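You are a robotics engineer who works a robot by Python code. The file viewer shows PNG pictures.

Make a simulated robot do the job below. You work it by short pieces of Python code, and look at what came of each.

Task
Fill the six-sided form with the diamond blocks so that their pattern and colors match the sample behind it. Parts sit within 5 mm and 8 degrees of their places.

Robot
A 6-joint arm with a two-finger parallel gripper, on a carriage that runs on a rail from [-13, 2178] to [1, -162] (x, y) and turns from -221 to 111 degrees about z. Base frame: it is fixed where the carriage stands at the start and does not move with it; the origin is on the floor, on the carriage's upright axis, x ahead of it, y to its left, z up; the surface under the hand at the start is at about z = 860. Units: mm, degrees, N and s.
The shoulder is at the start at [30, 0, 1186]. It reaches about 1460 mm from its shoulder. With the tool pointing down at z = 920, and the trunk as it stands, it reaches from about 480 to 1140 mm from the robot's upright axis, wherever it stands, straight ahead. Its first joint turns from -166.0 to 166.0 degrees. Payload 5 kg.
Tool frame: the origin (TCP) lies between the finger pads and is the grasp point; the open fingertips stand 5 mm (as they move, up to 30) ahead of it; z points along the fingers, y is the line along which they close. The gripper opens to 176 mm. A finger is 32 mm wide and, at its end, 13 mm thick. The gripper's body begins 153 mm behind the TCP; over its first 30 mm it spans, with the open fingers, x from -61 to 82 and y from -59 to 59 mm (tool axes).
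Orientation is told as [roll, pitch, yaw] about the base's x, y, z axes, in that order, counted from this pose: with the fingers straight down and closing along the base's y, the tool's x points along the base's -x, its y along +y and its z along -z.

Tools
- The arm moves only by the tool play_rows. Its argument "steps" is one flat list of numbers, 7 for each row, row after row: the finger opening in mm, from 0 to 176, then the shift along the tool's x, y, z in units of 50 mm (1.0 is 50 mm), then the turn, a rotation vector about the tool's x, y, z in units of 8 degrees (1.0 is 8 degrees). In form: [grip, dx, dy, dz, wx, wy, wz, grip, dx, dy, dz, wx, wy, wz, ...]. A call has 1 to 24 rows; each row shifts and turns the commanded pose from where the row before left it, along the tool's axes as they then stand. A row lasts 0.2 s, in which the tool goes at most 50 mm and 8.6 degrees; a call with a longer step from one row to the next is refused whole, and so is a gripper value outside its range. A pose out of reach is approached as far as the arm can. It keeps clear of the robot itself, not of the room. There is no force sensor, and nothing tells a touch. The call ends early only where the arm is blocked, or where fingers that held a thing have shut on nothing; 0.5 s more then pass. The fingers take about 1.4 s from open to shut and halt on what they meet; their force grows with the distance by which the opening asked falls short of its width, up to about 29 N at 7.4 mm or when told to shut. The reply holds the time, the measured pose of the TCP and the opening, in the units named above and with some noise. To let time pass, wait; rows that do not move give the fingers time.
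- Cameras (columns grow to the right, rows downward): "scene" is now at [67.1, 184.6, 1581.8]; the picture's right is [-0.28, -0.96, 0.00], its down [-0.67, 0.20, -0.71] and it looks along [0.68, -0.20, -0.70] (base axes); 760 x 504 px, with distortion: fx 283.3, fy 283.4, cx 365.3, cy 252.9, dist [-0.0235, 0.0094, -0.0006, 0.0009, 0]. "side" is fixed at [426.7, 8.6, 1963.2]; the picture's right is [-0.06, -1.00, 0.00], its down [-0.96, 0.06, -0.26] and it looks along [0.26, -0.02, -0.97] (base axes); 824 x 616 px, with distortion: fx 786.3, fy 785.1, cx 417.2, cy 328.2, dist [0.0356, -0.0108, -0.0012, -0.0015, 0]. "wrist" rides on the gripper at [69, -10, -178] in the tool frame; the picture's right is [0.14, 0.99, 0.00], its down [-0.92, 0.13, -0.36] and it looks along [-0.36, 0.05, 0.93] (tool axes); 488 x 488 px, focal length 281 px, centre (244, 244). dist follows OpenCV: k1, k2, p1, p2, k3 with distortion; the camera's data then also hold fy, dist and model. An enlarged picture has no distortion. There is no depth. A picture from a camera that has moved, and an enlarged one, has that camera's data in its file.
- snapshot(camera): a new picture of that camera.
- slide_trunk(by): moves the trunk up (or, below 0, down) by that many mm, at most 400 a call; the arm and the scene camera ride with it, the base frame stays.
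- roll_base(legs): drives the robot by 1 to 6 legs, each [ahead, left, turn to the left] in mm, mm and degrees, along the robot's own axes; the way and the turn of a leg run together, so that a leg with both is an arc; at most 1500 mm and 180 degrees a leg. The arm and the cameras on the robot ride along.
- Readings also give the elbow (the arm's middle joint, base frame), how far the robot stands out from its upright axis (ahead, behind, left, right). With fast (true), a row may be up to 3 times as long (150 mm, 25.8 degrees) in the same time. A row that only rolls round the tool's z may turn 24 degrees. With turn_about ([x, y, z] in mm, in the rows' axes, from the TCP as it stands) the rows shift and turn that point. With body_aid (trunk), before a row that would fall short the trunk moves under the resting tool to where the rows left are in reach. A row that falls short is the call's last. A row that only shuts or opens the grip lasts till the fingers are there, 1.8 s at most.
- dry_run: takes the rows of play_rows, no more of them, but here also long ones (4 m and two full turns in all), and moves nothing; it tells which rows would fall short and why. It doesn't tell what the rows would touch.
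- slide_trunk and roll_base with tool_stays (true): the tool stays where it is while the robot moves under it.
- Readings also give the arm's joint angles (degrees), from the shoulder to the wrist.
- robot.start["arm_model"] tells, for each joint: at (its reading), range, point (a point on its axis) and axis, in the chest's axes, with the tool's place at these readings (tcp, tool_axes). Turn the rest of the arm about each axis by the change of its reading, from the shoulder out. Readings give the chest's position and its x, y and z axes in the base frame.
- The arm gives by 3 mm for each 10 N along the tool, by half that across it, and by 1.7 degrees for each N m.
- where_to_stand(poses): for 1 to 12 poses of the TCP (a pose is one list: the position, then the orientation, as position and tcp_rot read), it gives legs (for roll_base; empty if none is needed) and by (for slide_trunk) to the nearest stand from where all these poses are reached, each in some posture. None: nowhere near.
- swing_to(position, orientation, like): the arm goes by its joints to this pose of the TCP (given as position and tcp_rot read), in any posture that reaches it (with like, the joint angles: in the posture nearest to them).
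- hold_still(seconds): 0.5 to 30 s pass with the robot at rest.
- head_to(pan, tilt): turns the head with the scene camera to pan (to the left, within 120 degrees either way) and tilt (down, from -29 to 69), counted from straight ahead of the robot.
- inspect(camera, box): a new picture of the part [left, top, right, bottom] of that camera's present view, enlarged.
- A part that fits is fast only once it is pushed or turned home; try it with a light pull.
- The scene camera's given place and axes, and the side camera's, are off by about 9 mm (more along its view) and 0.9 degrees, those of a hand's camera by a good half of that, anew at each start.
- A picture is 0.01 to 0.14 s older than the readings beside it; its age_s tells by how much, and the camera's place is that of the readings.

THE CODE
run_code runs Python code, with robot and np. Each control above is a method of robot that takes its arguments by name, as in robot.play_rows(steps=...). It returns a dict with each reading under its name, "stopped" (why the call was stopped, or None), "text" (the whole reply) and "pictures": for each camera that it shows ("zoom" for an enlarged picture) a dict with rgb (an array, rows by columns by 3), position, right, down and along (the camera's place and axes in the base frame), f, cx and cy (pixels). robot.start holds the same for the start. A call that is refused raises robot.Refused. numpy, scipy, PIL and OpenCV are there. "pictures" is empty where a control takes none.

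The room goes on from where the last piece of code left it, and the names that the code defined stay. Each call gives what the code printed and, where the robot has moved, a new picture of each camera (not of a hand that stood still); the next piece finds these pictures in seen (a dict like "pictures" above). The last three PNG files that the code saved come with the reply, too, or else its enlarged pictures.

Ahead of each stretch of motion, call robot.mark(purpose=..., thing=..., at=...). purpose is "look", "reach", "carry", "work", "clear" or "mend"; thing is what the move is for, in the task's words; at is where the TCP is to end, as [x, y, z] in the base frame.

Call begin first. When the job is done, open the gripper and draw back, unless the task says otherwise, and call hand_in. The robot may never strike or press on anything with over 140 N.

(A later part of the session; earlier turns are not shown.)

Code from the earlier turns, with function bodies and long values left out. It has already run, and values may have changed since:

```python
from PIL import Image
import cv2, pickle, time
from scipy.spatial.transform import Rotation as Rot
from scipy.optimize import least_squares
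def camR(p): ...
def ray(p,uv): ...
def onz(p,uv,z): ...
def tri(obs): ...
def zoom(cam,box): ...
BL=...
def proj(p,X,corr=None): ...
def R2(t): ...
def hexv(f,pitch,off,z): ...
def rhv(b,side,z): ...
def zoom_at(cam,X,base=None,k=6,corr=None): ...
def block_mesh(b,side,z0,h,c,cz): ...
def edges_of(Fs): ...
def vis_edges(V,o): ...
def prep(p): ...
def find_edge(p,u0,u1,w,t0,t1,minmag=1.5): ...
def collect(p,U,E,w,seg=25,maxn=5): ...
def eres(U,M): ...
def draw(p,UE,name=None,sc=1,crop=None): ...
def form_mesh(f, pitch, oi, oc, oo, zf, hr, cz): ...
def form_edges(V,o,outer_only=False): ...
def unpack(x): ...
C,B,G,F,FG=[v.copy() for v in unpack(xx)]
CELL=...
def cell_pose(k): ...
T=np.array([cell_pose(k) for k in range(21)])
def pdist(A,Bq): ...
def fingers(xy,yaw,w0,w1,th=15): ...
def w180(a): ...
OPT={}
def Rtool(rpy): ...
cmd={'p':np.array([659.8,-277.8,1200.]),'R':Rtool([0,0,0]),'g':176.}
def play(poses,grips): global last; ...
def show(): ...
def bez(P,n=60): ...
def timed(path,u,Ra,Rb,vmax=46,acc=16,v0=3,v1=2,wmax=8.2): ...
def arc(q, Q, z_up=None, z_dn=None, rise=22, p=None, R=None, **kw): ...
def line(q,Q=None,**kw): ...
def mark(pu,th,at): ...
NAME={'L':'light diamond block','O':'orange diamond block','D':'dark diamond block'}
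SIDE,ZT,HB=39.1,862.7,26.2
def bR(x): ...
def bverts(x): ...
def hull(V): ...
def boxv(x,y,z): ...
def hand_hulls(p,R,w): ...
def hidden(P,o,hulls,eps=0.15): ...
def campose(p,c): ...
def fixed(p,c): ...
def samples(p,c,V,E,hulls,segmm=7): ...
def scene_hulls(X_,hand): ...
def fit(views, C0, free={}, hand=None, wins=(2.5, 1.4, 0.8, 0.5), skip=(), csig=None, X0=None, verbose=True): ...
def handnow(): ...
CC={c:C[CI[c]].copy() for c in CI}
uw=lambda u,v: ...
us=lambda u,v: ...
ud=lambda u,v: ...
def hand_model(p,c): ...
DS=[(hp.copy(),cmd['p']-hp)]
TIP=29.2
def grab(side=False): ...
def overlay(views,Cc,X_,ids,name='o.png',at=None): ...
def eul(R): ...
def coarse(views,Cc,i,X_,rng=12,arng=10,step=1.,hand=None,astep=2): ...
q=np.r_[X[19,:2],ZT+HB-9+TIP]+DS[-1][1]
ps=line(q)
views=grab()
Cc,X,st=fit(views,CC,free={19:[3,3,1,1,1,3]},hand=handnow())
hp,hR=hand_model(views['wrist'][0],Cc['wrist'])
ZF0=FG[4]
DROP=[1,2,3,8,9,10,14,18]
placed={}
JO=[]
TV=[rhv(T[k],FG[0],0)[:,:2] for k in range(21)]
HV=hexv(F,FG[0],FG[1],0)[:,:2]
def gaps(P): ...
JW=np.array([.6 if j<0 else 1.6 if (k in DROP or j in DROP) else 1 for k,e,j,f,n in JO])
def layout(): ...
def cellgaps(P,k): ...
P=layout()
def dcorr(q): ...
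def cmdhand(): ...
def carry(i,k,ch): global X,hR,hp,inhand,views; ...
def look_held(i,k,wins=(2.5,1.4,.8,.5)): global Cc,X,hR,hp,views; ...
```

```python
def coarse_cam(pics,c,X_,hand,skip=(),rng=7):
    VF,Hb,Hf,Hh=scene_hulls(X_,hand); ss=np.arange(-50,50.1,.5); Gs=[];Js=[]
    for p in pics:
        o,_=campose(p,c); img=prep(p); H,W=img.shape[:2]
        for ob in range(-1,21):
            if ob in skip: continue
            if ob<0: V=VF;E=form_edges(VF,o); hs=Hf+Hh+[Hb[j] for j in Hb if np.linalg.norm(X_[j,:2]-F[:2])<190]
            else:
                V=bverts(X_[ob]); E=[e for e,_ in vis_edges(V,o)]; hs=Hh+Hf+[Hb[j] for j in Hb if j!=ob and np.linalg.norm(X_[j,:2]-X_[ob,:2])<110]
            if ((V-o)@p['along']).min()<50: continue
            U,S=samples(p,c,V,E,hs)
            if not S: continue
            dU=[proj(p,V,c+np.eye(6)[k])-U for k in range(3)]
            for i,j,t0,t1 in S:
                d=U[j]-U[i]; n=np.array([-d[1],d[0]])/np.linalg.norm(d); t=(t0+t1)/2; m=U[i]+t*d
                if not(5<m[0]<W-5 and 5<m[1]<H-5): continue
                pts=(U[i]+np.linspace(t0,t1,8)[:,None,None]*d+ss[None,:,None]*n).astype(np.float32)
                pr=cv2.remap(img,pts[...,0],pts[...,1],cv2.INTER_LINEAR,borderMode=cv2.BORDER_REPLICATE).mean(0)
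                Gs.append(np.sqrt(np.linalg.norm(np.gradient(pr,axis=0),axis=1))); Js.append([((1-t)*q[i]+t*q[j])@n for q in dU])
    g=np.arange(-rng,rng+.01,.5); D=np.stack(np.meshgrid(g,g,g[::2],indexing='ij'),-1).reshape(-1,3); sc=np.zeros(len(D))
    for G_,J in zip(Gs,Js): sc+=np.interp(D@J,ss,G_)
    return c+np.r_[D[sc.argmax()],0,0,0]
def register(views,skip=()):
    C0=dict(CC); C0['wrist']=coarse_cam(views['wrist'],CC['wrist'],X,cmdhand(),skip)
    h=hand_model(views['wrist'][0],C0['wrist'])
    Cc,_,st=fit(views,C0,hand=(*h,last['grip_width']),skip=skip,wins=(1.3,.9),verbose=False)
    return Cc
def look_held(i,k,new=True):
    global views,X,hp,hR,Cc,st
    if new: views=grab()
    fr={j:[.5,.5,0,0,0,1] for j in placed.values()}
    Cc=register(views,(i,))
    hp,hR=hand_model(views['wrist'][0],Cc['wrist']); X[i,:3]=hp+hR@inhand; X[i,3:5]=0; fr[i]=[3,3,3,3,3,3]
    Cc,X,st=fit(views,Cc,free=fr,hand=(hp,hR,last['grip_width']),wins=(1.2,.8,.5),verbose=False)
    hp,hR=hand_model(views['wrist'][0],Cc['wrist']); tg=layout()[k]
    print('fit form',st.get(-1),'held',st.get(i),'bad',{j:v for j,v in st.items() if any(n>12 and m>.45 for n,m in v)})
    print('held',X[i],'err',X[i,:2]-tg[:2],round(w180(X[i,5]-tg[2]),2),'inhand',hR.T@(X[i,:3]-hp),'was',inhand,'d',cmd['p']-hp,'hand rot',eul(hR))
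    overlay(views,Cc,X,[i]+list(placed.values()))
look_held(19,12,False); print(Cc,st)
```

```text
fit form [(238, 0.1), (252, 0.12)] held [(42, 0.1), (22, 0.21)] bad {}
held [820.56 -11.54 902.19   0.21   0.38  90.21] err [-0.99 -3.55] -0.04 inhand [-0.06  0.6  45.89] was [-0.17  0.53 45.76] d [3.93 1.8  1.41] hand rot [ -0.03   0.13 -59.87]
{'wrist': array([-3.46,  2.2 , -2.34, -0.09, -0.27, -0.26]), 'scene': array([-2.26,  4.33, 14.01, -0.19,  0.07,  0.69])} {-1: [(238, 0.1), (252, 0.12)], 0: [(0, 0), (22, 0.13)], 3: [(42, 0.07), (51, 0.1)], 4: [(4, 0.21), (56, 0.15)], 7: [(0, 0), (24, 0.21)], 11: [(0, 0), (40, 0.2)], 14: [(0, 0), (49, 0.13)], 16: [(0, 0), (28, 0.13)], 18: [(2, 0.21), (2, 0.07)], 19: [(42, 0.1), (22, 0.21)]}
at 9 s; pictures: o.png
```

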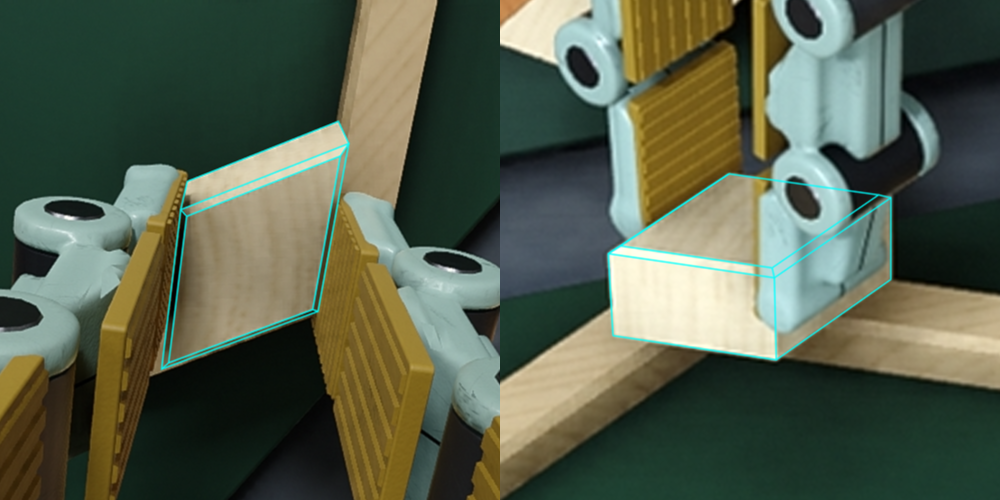

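```python
def lower(i,k,zb=None):
    CC.update(Cc); DS.append((hp.copy(),cmd['p']-hp))
    tg=layout()[k]; zb=ZF0+.3 if zb is None else zb
    tl=-X[i,3:5] if np.linalg.norm(X[i,3:5])>.8 else np.zeros(2)
    dR=Rot.from_rotvec(np.radians([*tl,w180(tg[2]-X[i,5])])).as_matrix()
    q=cmd['p']+(np.r_[tg[:2],zb]-dR@(X[i,:3]-hp)-hp)*1.007; Q=dR@cmd['R']
    mark('carry',NAME[BL[i][0]],q); z0=cmd['p'][2]
    zs=[z0-.8,z0-2,z0-4.5,z0-8]; n=int(np.ceil((zs[-1]-q[2]-1.5)/6.5)); zs+=list(np.linspace(zs[-1],q[2]+1.5,n+1)[1:])+[q[2]]
    play([(np.r_[q[:2],z],Q) for z in zs],[cmd['g']]*len(zs)); show()
    X[i]=[*tg[:2],zb,0,0,tg[2]]
lower(19,12); look_held(19,12)
```

```text
t 10.9 cmd [825.01  -6.5  920.37] [  0.     0.   -59.64] read [824.1  -6.8 919.5] [ -0.1   0.  -59.9] w 34.1 chest [   0.3    0.7 1186.8]
fit form [(200, 0.09), (281, 0.13)] held [(45, 0.09), (22, 0.16)] bad {}
held [820.71  -7.6  875.41  -0.04   0.42  90.16] err [-0.84  0.39] -0.09 inhand [-0.13  0.55 45.83] was [-0.17  0.53 45.76] d [ 4.76  1.36 -0.87] hand rot [ -0.03   0.14 -59.87]
at 11 s; pictures: scene, wrist, side, o.png
```

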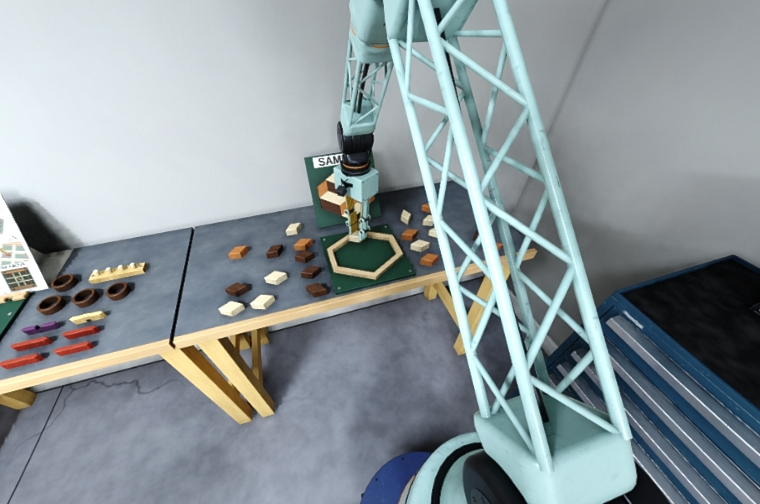

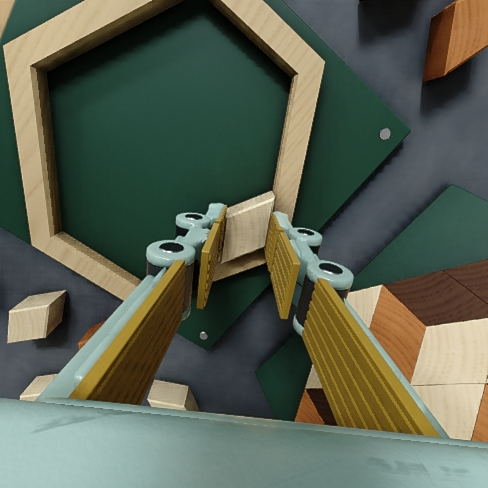

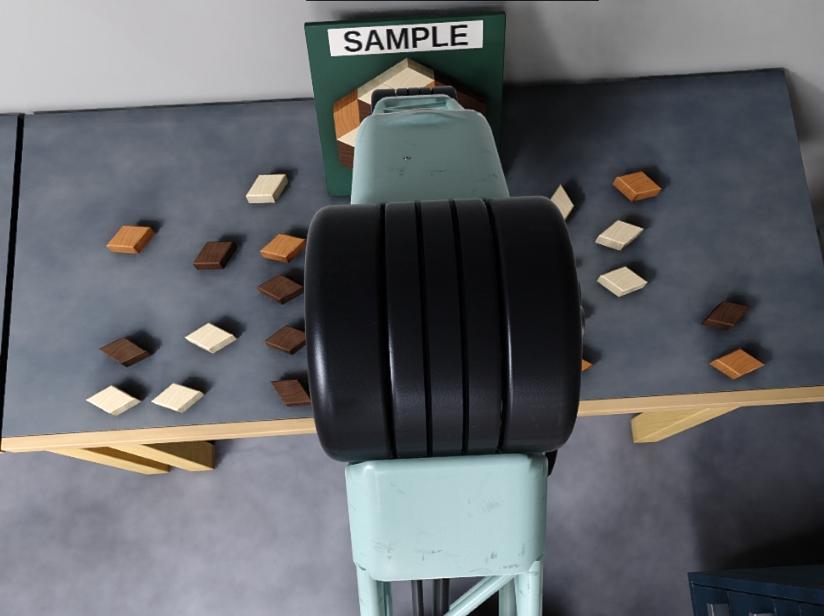

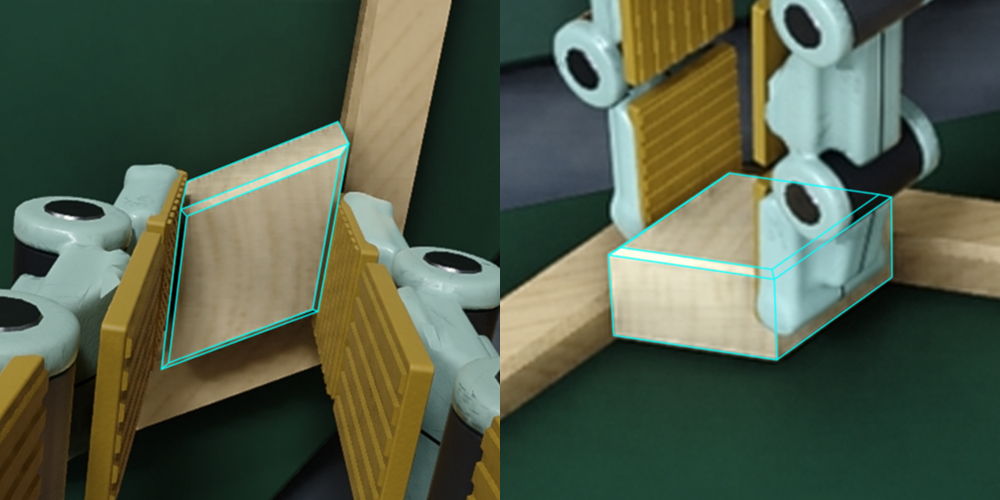

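```python
print(Cc)
for p in views['wrist']+[seen['wrist']]: print(p['position'],p['age_s'])
print(last['text'])
look_held(19,12); print(Cc, views['wrist'][0]['position'])
Image.fromarray(cv2.resize(views['scene'][0]['rgb'][150:350,270:500],None,fx=5,fy=5,interpolation=cv2.INTER_CUBIC)).save('s.png')
```

```text
{'wrist': array([-3.67,  2.41, -2.66, -0.12, -0.21, -0.19]), 'scene': array([-2.33,  4.05, 13.92, -0.2 ,  0.07,  0.68])}
[ 780.2   49.4 1098.3] 0.09
[ 780.2   49.4 1098.3] 0.09
[ 780.2   49.4 1098.3] 0.09
[ 780.2   49.4 1098.3] 0.09
[ 780.2   49.4 1098.3] 0.09
[ 780.2   49.4 1098.3] 0.09
[ 780.2   49.4 1098.3] 0.09
[ 780.2   49.4 1098.3] 0.09
[ 780.2   49.4 1098.3] 0.09
[ 780.2   49.4 1098.3] 0.09
time: 10.9
position: [824.1, -6.8, 919.5]
tcp_rot: [-0.1, 0.0, -59.9]
grip_width: 34.1
joint angles: [0.4, 44.9, 0.0, 100.4, 0.1, 34.9, 59.4]
elbow: [518.7, -6.9, 1616.7]
joints allow a turn about the tool's z of: [110.0, -230.0]
trunk travel left (down, up): [-153.0, 197.0]
robot x, y, heading: [-0.3, -0.2, 0.0]
stands out: [896.0, 247.0, 2409.0, 393.0]
chest position: [0.3, 0.7, 1186.8]
chest axes: [[1.0, 0.0, 0.0], [0.0, 1.0, 0.0], [0.0, 0.0, 1.0]]
head pan, tilt: [-16.2, 44.6]
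fit form [(200, 0.1), (282, 0.12)] held [(45, 0.09), (22, 0.15)] bad {}
held [820.71  -7.6  875.42  -0.04   0.42  90.16] err [-0.84  0.39] -0.09 inhand [-0.13  0.55 45.83] was [-0.17  0.53 45.76] d [ 4.76  1.36 -0.87] hand rot [ -0.03   0.14 -59.87]
{'wrist': array([-3.67,  2.41, -2.66, -0.12, -0.21, -0.19]), 'scene': array([-2.35,  4.08, 13.93, -0.2 ,  0.07,  0.68])} [ 780.2   49.4 1098.3]
at 11 s; pictures: o.png, s.png
```

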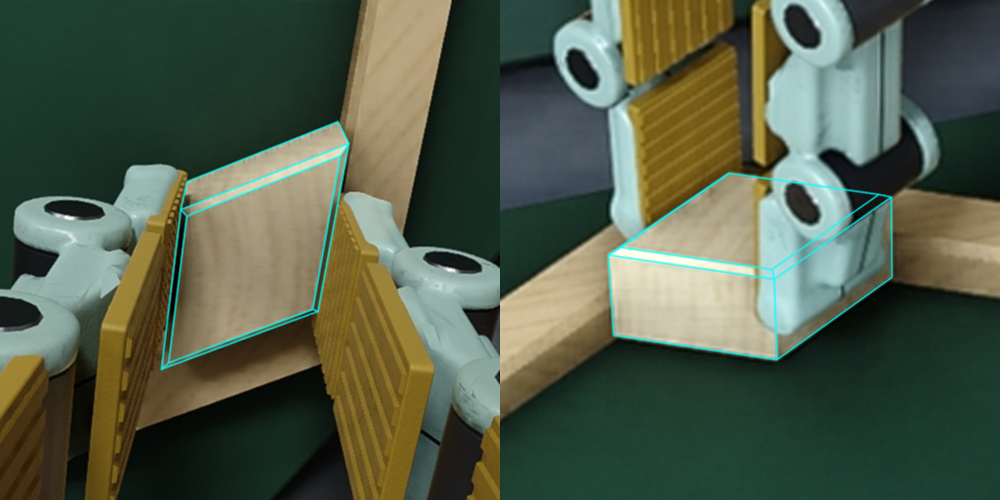

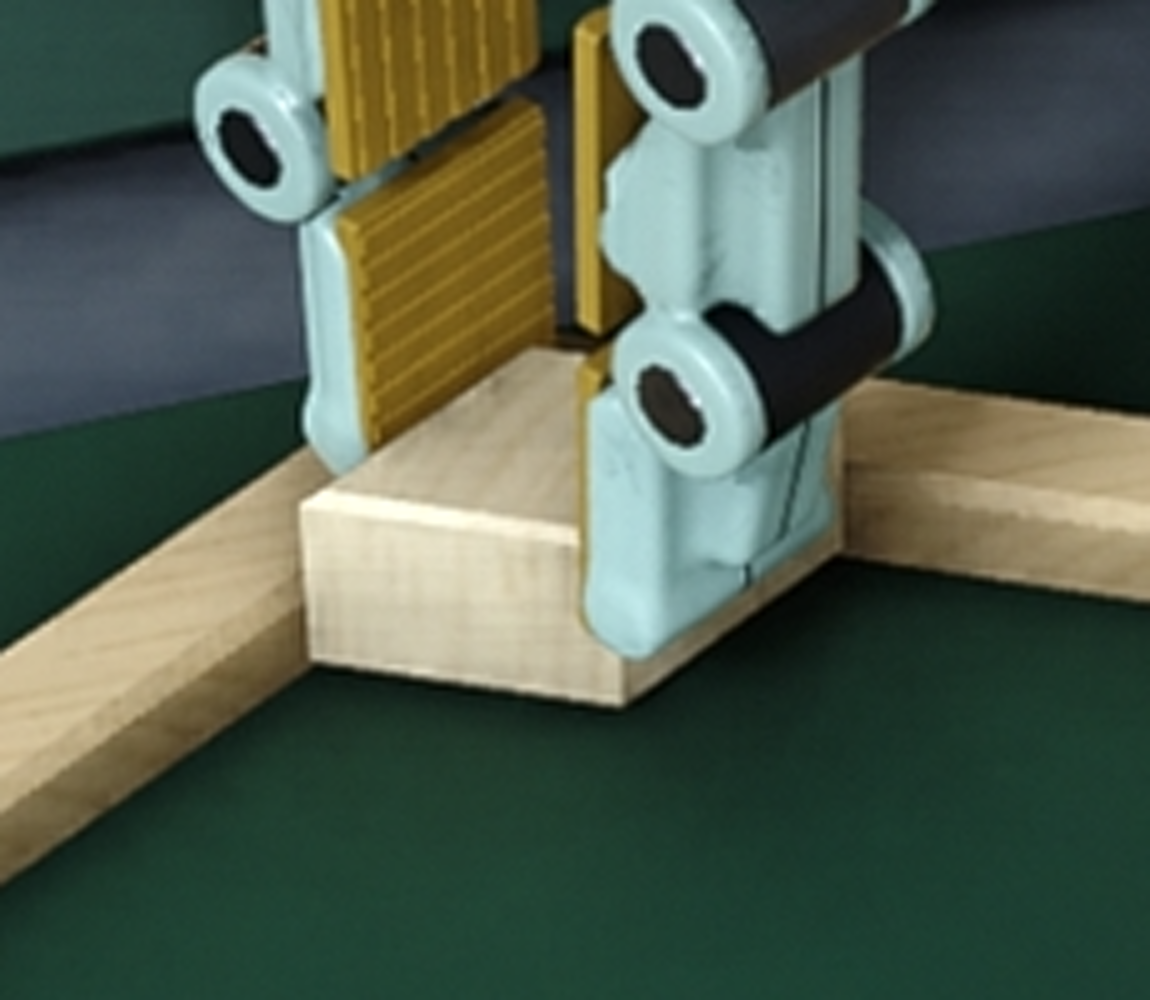

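```python
def seat(i,k,zb=None):
    CC.update(Cc); DS.append((hp.copy(),cmd['p']-hp))
    tg=layout()[k]; zb=ZF0+.2 if zb is None else zb; dth=w180(tg[2]-X[i,5])
    dR=Rot.from_rotvec(np.radians([0,0,dth if abs(dth)>.25 else 0])).as_matrix()
    q=cmd['p']+(np.r_[tg[:2],zb]-dR@(X[i,:3]-hp)-hp); Q=dR@cmd['R']
    mark('carry',NAME[BL[i][0]],q)
    play([(np.r_[q[:2],(q[2]+cmd['p'][2])/2],Q),(q,Q)],[cmd['g']]*2); show()
seat(19,12); look_held(19,12); print(views['wrist'][0]['position'],Cc['wrist'])
```

```text
t 11.3 cmd [825.85  -6.89 918.13] [  0.     0.   -59.64] read [825.   -5.8 920.5] [ -0.1   0.3 -59.8] w 34.1 chest [   0.     0.7 1186.9]
fit form [(197, 0.1), (275, 0.13)] held [(45, 0.08), (22, 0.22)] bad {}
held [821.63  -7.84 874.6    0.04   0.36  90.21] err [0.07 0.15] -0.04 inhand [-0.11  0.57 45.83] was [-0.17  0.53 45.76] d [ 4.71  1.24 -2.29] hand rot [ -0.01   0.15 -59.85]
[ 782.8   48.7 1098.2] [-4.83  0.88 -2.49 -0.2  -0.19 -0.19]
at 11 s; pictures: scene, wrist, side, o.png
```

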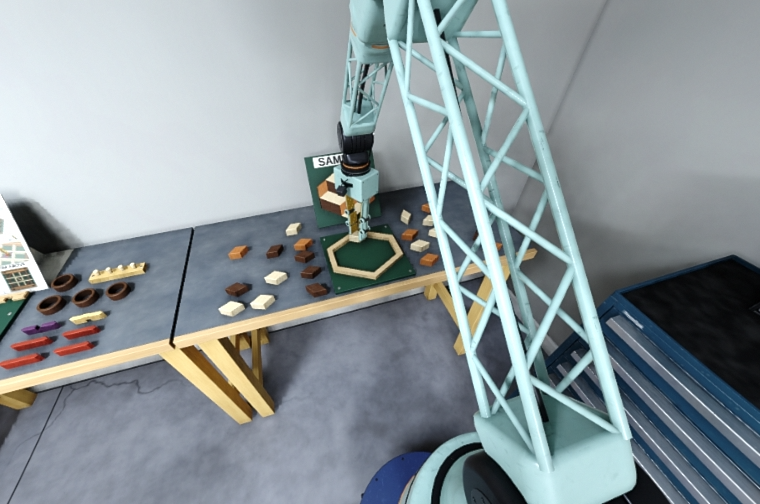

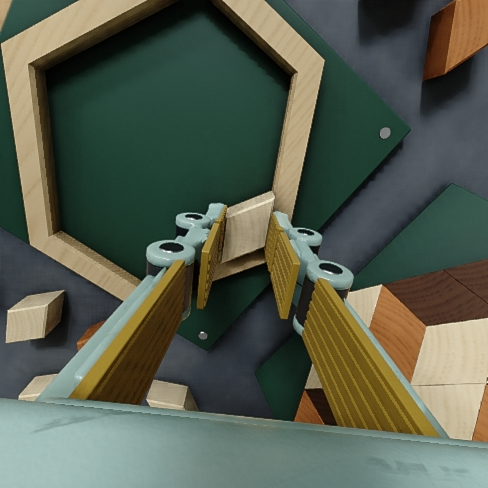

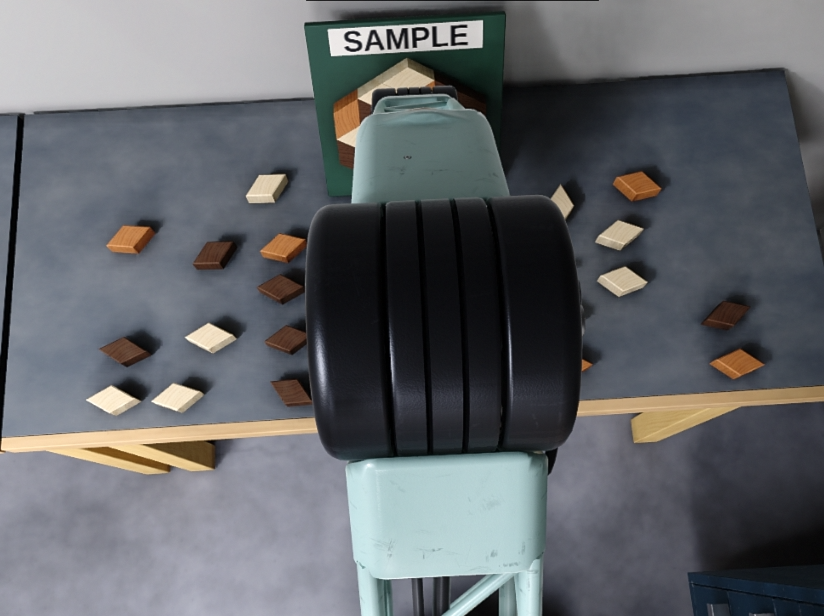

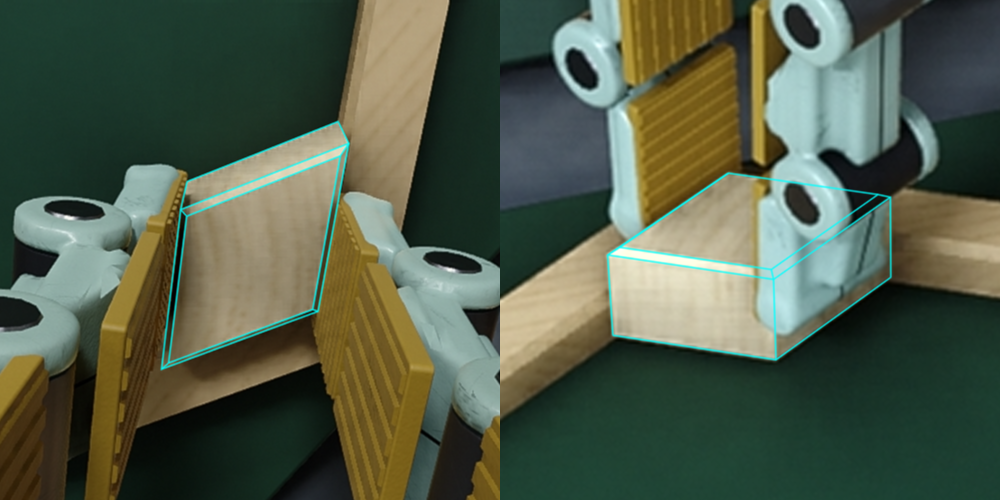

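```python
ORDER=[13,4,0,5,17,16,6,11,7,15,19,20,3,2,1,14,8,9,10,18]
S=1<<12; CH={}
for k in ORDER:
    if k in DROP: CH[k]=[(30,0),(-30,0)]
    else:
        o=[(ch,off) for ch,off,m in OPT[k] if not S&m]; CH[k]=[t for t in o if t[1]==0] or o
    S|=1<<k
def branches(a): return [y for y in (w180(a)-180,w180(a),w180(a)+180) if abs(y)<=125]
beam=[(0,1<<19,-60,T[12,:2],[])]
for k in ORDER:
    nb={}
    for c_,used,yw,pos,seq in beam:
        for i in range(21):
            if used>>i&1 or BL[i][0]!=CELL[k][0]: continue
            d1_,d2_=np.linalg.norm(X[i,:2]-pos),np.linalg.norm(X[i,:2]-T[k,:2])
            for ch,off in CH[k]:
                for y1 in branches(X[i,5]+ch):
                    for y2 in branches(T[k,2]+ch):
                        cc=c_+max(d1_/46+1,abs(y1-yw)/8.2)+max(d2_/46+1,abs(y2-y1)/8.2)+.03*(abs(y1-yw)+abs(y2-y1))+(3 if abs(y2)>100 else 0)+(20 if i in(0,3,11) and abs(y1)>75 else 0)
                        key=(used|1<<i,round(y2))
                        if key not in nb or nb[key][0]>cc: nb[key]=(cc,key[0],y2,T[k,:2],seq+[(k,i,ch,off,round(y1),round(y2))])
    beam=sorted(nb.values(),key=lambda t:t[0])[:1500]
PLAN=beam[0][4]
for t in PLAN: print(t)
```

```text
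(13, 0, 30, 0, -32, -60)
(4, 4, 30, 0, -62, -120)
(0, 14, -30, 0, -117, -60)
(5, 2, 30, 0, -32, 60)
(17, 11, 30, -8, 24, -60)
(16, 13, 30, 0, -54, -60)
(6, 10, 30, 0, -89, -120)
(11, 18, -30, 0, -123, -60)
(7, 7, 30, 0, -54, -120)
(15, 8, 30, 8, -62, -60)
(19, 5, 30, 0, -60, -60)
(20, 16, 30, 0, -71, -60)
(3, 20, 30, 0, -69, 0)
(2, 3, 30, 0, -48, 0)
(1, 6, -30, 0, 54, 0)
(14, 9, 30, 0, -51, -60)
(8, 1, -30, 0, -97, -60)
(9, 12, 30, 0, -80, 0)
(10, 17, -30, 0, 73, 0)
(18, 15, -30, 0, 48, 60)
at 11 s; pictures: none, as the robot has not moved
```

```python
def depth(k): return 7.0 if k in DROP else 9.0
def near(a,ref): return ref+w180(a-ref)
def pickpose(n):
    k,i,ch,off,y1,y2=PLAN[n]; yaw=near(X[i,5]+ch,y1)
    sg=1 if abs(w180(T[k,2]+ch)-y2)<90 else -1
    return np.r_[X[i,:2]+R2(yaw)@[off*sg,-.55],ZT+HB-depth(k)+TIP],yaw
def release(i,k,g=40):
    mark('clear',NAME[BL[i][0]],cmd['p']+[0,0,20])
    play([(cmd['p'],cmd['R'])],[g]); placed[k]=i; X[i,2:5]=[ZF0,0,0]
def reach(n):
    k,i=PLAN[n][:2]; q,yaw=pickpose(n); q=q+dcorr(q); mark('reach',NAME[BL[i][0]],q); z0=cmd['p'][2]
    ps=arc(q+[0,0,22],Rtool([0,0,yaw]),z_up=max(z0+6,ZF0+HB+TIP+6),rise=20); ps+=[ps[-1]]
    play(ps,[cmd['g'] if j<2 else 46 for j in range(len(ps))]); show(); return look_pick(n)
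def look_pick(n):
    global views,X,hp,hR,Cc,st
    k,i=PLAN[n][:2]; views=grab(); old=X[i].copy(); Cc=register(views)
    hp,hR=hand_model(views['wrist'][0],Cc['wrist'])
    Cc,X,st=fit(views,Cc,free={i:[1,1,0,0,0,2]},hand=(hp,hR,last['grip_width']),wins=(1.3,.8,.5),verbose=False)
    hp,hR=hand_model(views['wrist'][0],Cc['wrist']); ok=i in st and st[i][0][0]>25 and st[i][0][1]<.3
    print('pick',i,st.get(i),'ok',ok,'moved',(X[i]-old)[[0,1,5]],'hand err',hp-pickpose(n)[0],'d',cmd['p']-hp,'rot',eul(hR),'bad',{j:v for j,v in st.items() if any(n_>12 and m>.45 for n_,m in v)})
    overlay(views,Cc,X,[i]); return ok
def look_form(name='form.png'):
    global X
    v={'side':[zoom_at('side',np.r_[F[:2]+d,890]) for d in [(45,35),(45,-35),(-45,35),(-45,-35)]],'scene':[zoom_at('scene',np.r_[F[:2],890],corr=CC['scene'])]}
    old=X.copy(); Cf,X,sf_=fit(v,CC,free={i:[1,1,0,0,0,2] for i in placed.values()},hand=cmdhand(),wins=(1,.7,.45),verbose=False)
    for k,i in placed.items():
        if k==list(placed)[-1] or np.linalg.norm((X-old)[i,:2])>.25 or any(n_>12 and m>.4 for n_,m in sf_.get(i,[])): print(' cell',k,sf_.get(i),'vs nominal',X[i,:2]-T[k,:2],round(w180(X[i,5]-T[k,2]),2),'moved',(X-old)[i,[0,1,5]])
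    g=gaps(layout()); print(' min open gap',min([gg.min().round(2) for (k,e,j,f,n),gg in zip(JO,g) if k not in placed or (j>=0 and j not in placed)],default=None))
    a_=zoom_at('side',np.r_[F[:2],890],k=3.4)['rgb'][54:559,130:700]; Image.fromarray(np.hstack([a_,v['scene'][0]['rgb'][:505,100:660]])).save(name)
release(19,12); ok=reach(0); look_form()
```

```text
t 14.8 cmd [952.79 214.62 931.27] [  0.     0.   -31.58] read [952.5 215.4 930.6] [ -0.1   0.1 -31.8] w 46.5 chest [   0.4    0.7 1186.8]
pick 0 [(47, 0.15), (34, 0.18)] ok True moved [-0.02 -0.   -0.05] hand err [ 0.64 -0.13 21.94] d [4.1  2.66 0.24] rot [ -0.03   0.15 -31.77] bad {}
 cell 12 [(109, 0.12), (40, 0.97)] vs nominal [ 1.32 -0.  ] -0.04 moved [ 0.87 -0.18 -0.02]
 min open gap 0.26
at 15 s; pictures: scene, wrist, side, o.png, form.png
```

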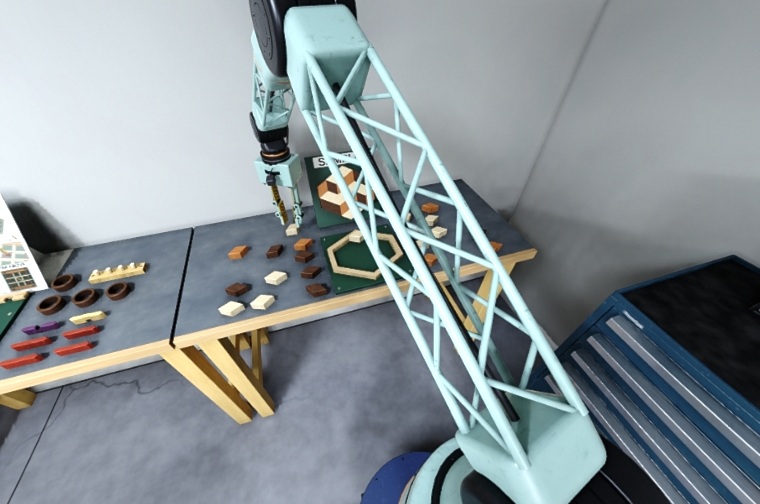

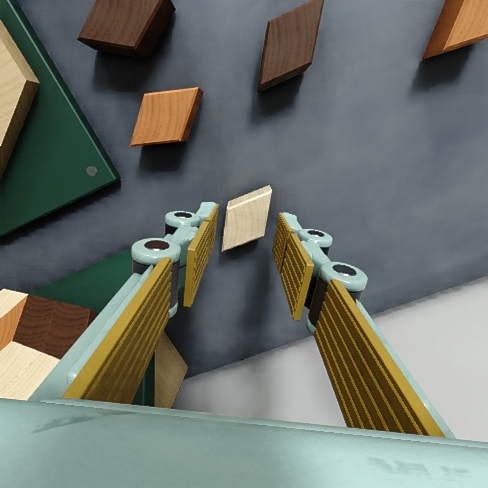

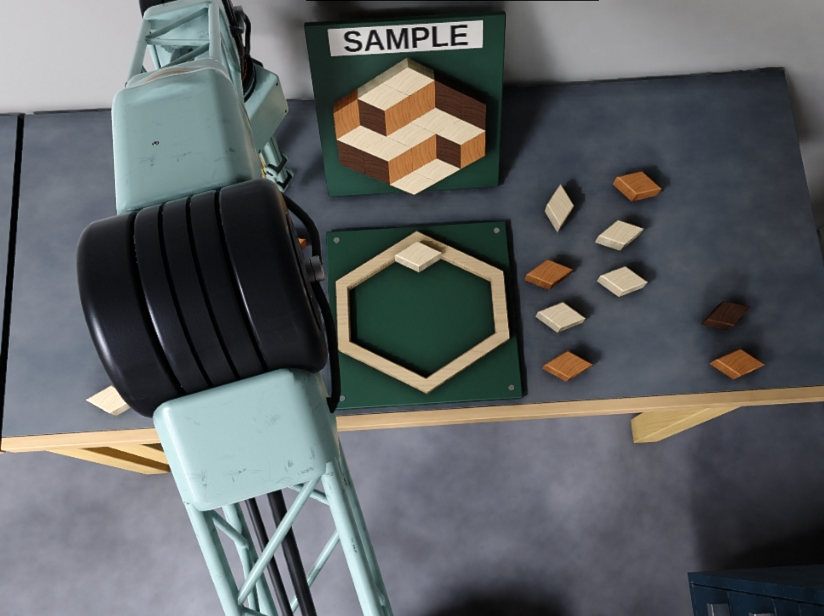

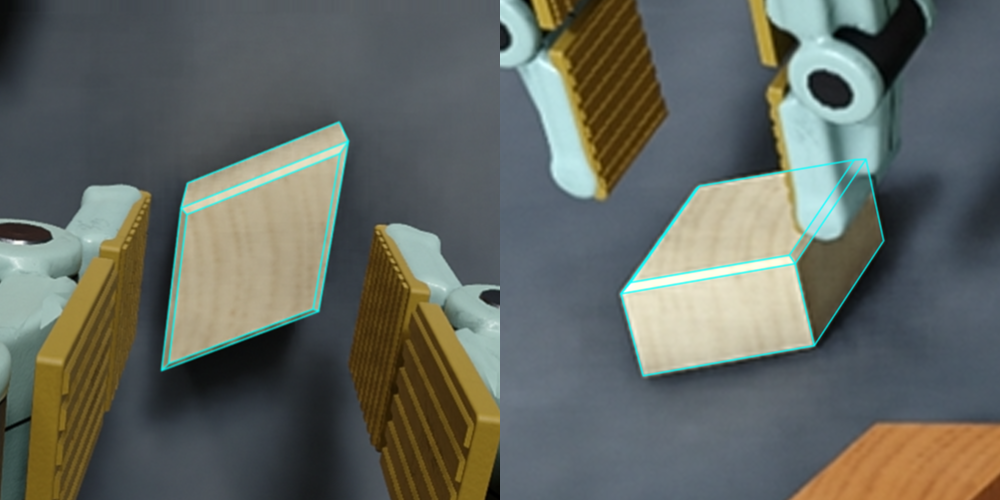

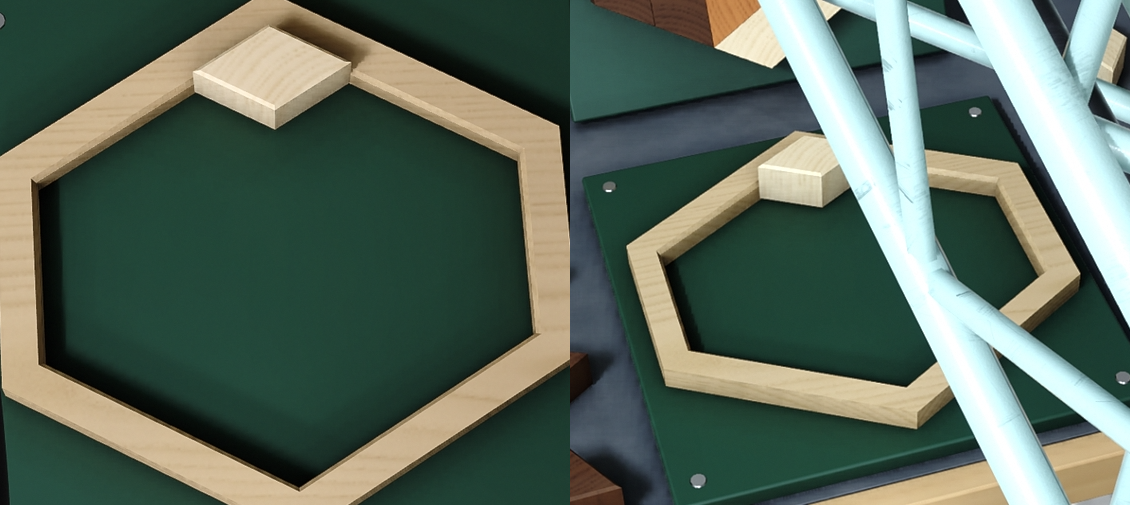

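```python
v={'side':[zoom_at('side',np.r_[X[19,:2]-[15,0],885])],'scene':[zoom_at('scene',np.r_[F[:2]+[0,80],890],corr=CC['scene'])]}
Xt=X.copy(); Xt[19]=[821.7,-7.9,874.5,0,0,90.2]
Cf,Xt,sf_=fit(v,CC,free={19:[1,1,2,2,2,2]},hand=cmdhand(),wins=(1,.7,.45),X0=Xt); print(Xt[19],Cf,FG,G)
overlay(v,Cf,Xt,[19])
p=v['scene'][0]; u=proj(p,Xt[19,:3],Cf['scene'])[0]; draw(p,[],'s.png',sc=7,crop=(*u,70))
p=v['side'][0]; u=proj(p,Xt[19,:3],Cf['side'])[0]; draw(p,[],'d.png',sc=3,crop=(*u,190))
```

```text
fit ['side', 'scene'] {-1: [(94, 0.04), (278, 0.17)], 19: [(57, 0.07), (42, 0.17)]}
[821.83  -7.96 874.51   0.04   0.29  90.23] {'side': array([-0.31,  2.05, -4.82, -0.  , -0.39,  0.07]), 'scene': array([-1.53,  3.76, 13.37, -0.22,  0.04,  0.69])} [ 39.75   0.33   2.    17.99 872.98  14.02   2.97] [ 39.19 862.49  26.49   1.52   1.57]
at 15 s; pictures: o.png, s.png, d.png
```

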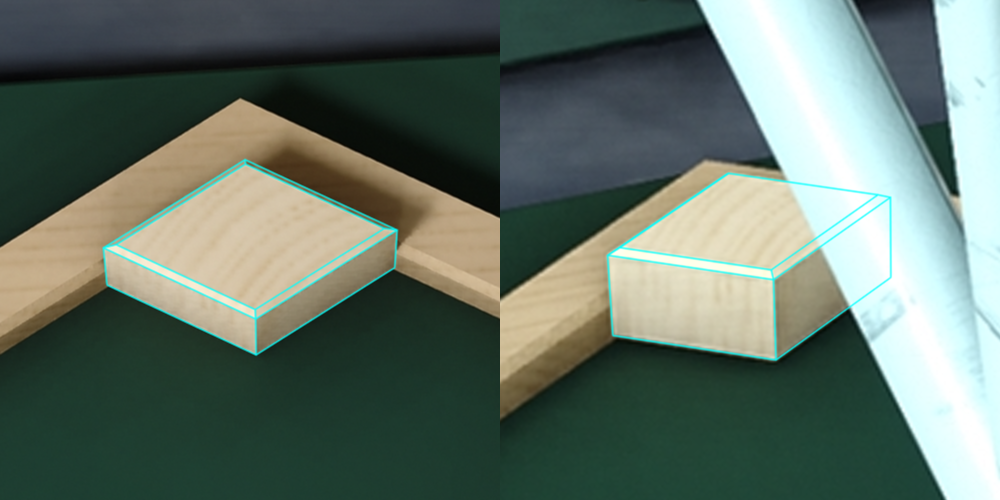

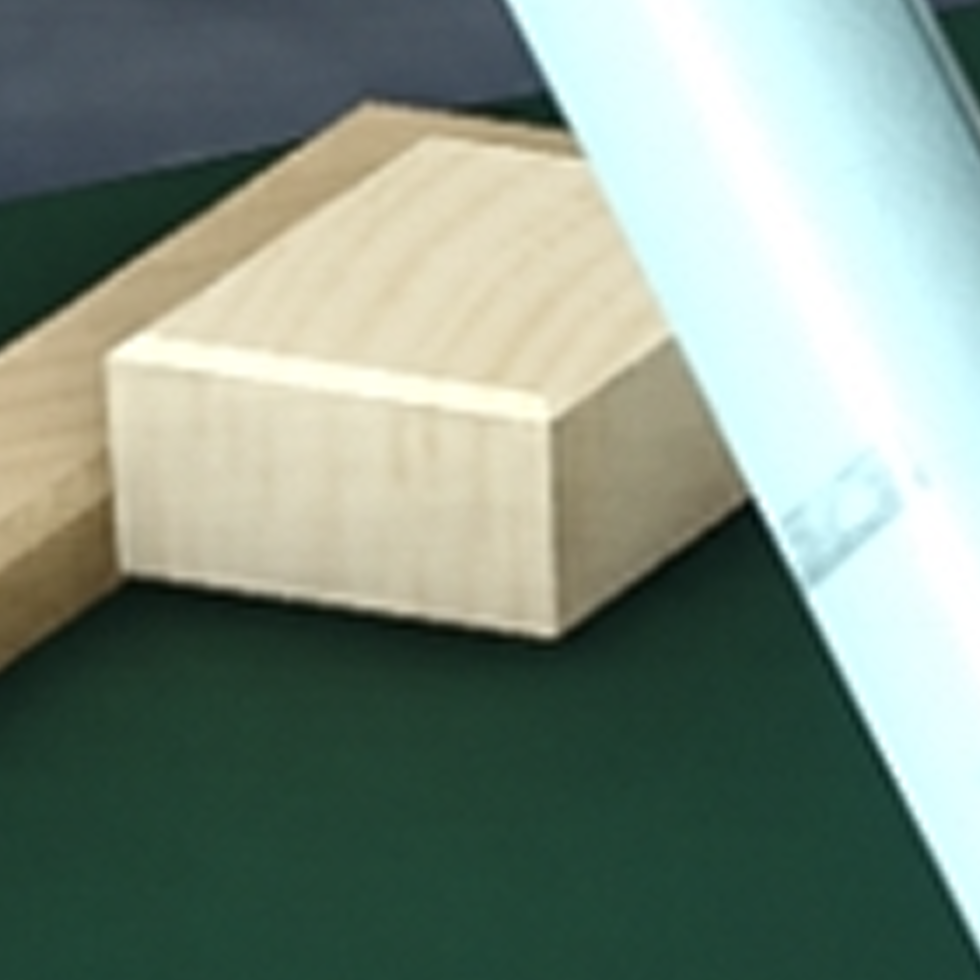

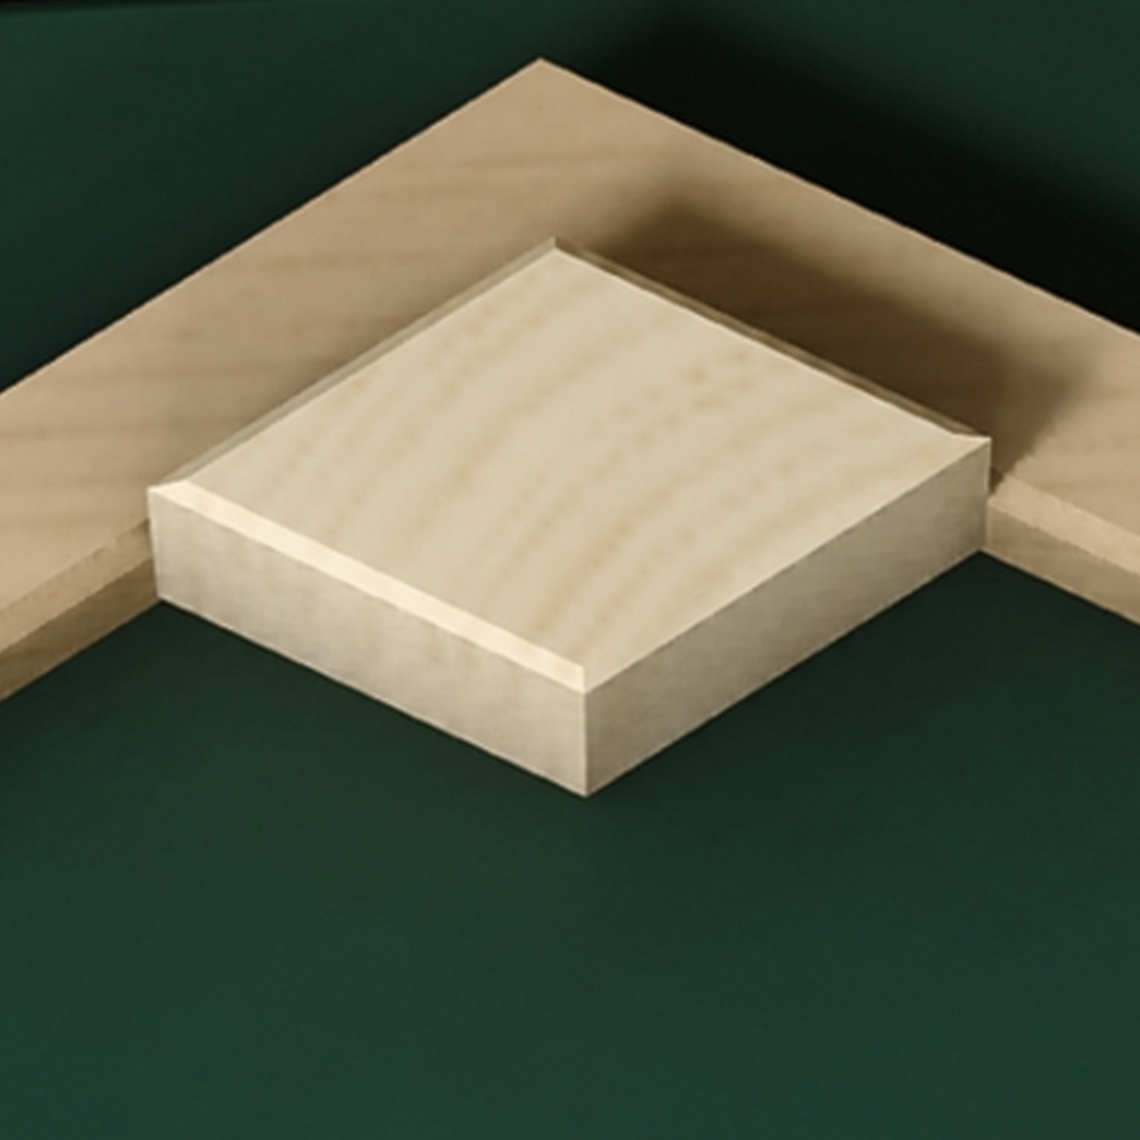

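```python
VF=form_mesh(F,*FG); V=bverts(Xt[19])
for c,nm,sc,r in [('scene','s.png',7,80),('side','d.png',3,190)]:
    p=v[c][0]; u=proj(p,Xt[19,:3],Cf[c])[0]
    draw(p,[(proj(p,VF,Cf[c]),form_edges(VF,p['position'])),(proj(p,V,Cf[c]),[e for e,_ in vis_edges(V,p['position'])])],nm,sc=sc,crop=(*u,r))
```

```text
at 15 s; pictures: s.png, d.png
```

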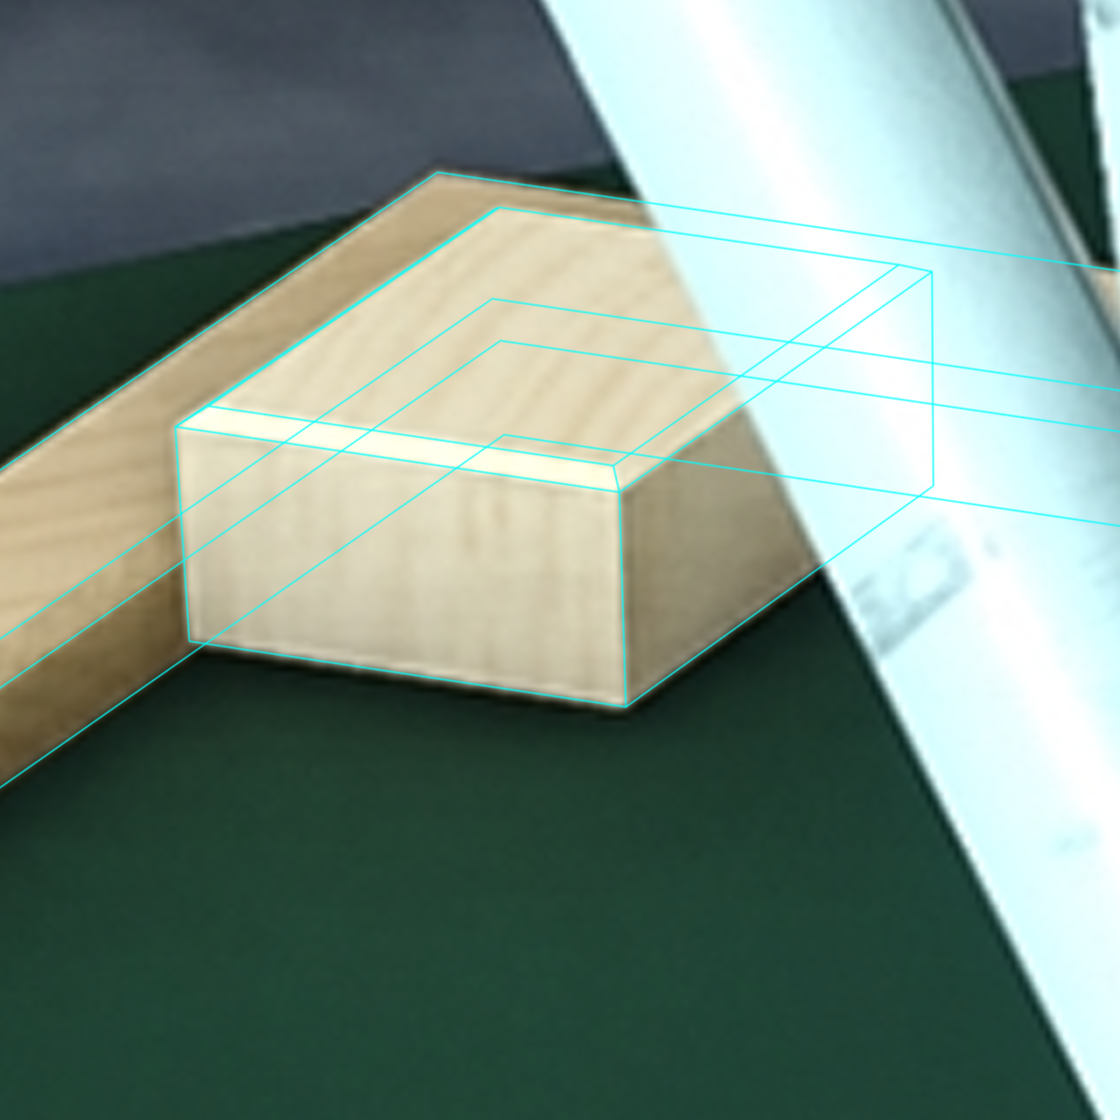

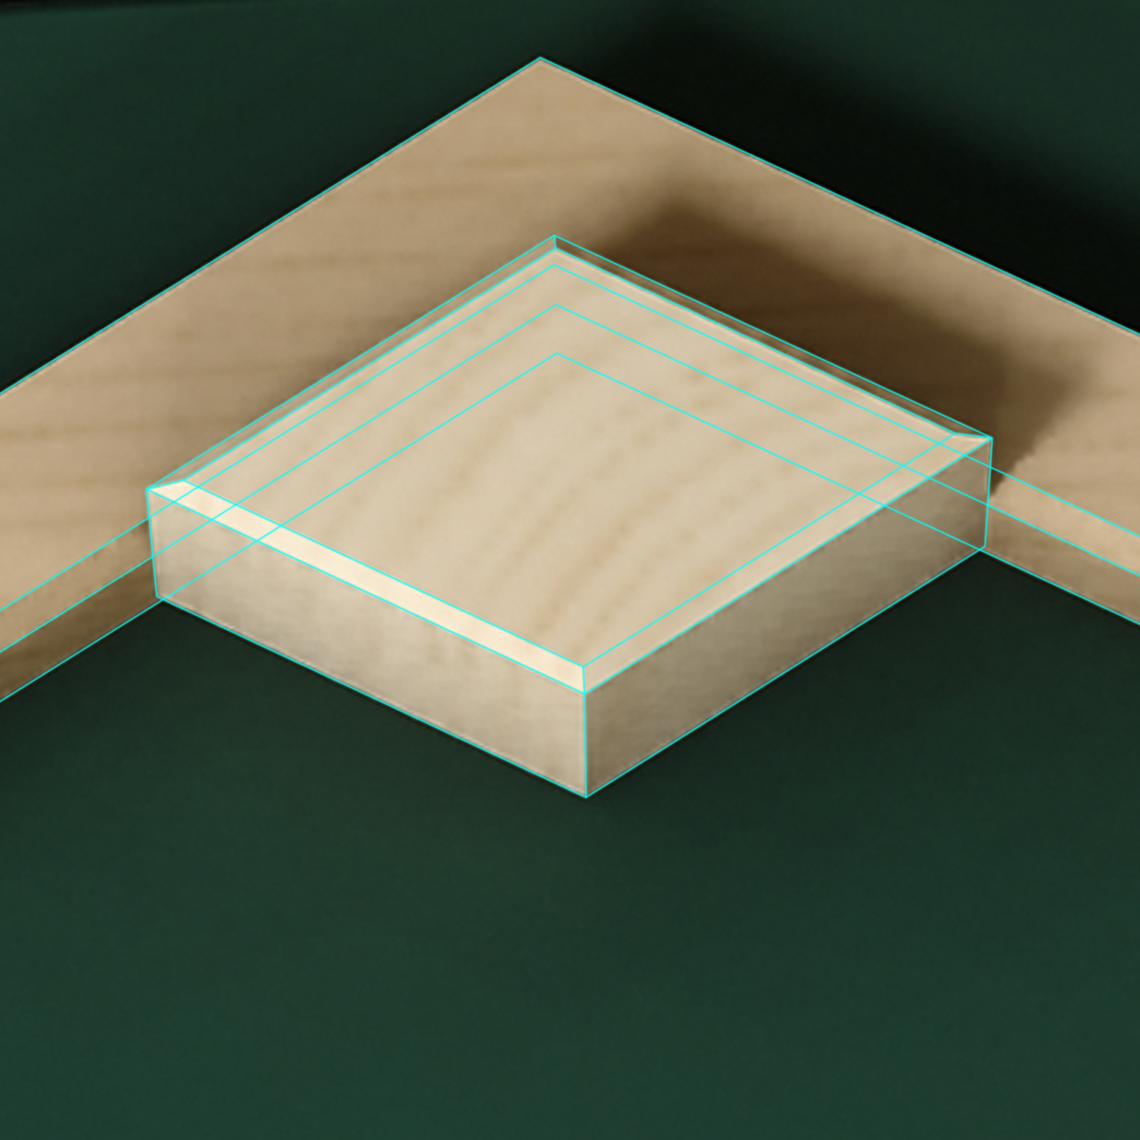

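```python
ZF0=874.5; X[19]=[821.83,-7.96,ZF0,0,0,90.23]; HOV=5
def pick_carry(n):
    global inhand
    k,i,ch,off,y1,y2=PLAN[n]; CC.update(Cc); DS.append((hp.copy(),cmd['p']-hp))
    qm,yaw=pickpose(n); q=qm+(cmd['p']-hp); dy=eul(cmd['R'])[2]-eul(hR)[2]
    mark('reach',NAME[BL[i][0]],q)
    ps=line(q,Rtool([0,0,yaw+dy])); play(ps+[ps[-1]],[46]*len(ps)+[29])
    assert 32<last['grip_width']<36.5, last['grip_width']
    inhand=Rtool([0,0,yaw]).T@(X[i,:3]-qm); tg=layout()[k]
    Q=Rtool([0,0,near(tg[2]+ch,y2)+dy]); q=np.r_[tg[:2],ZF0+HB+HOV]-Q@inhand; q+=dcorr(q)
    mark('carry',NAME[BL[i][0]],q-[0,0,23 if k in DROP else HB+HOV])
    ps=arc(q,Q,z_up=cmd['p'][2]+34,z_dn=q[2]+6,rise=20); ps+=[ps[-1]]; play(ps,[29]*len(ps)); show()
    X[i]=[*tg[:2],ZF0+HB+HOV,0,0,tg[2]]
    look_held(i,k)
DS=[d for j,d in enumerate(DS) if j not in (4,5)]; print(np.array([d for _,d in DS]))
pick_carry(0)
```

```text
[[ 2.8  -2.01  1.09]
 [ 3.12 -1.99 -0.29]
 [ 3.32 -1.82  0.2 ]
 [ 3.93  1.8   1.41]]
t 18.8 cmd [805.16  27.72 953.45] [  0.     0.   -59.54] read [805.5  27.7 952.9] [ -0.1   0.  -59.6] w 33.9 chest [   0.1    0.7 1186.8]
fit form [(201, 0.08), (269, 0.13)] held [(44, 0.07), (21, 0.2)] bad {}
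held [801.96  25.96 906.24   0.28   0.04  90.24] err [0.19 0.01] -0.01 inhand [ 0.32  0.68 47.28] was [ 0.    0.55 46.4 ] d [ 3.61  2.44 -0.08] hand rot [  0.03   0.08 -59.62]
at 19 s; pictures: scene, wrist, side, o.png
```

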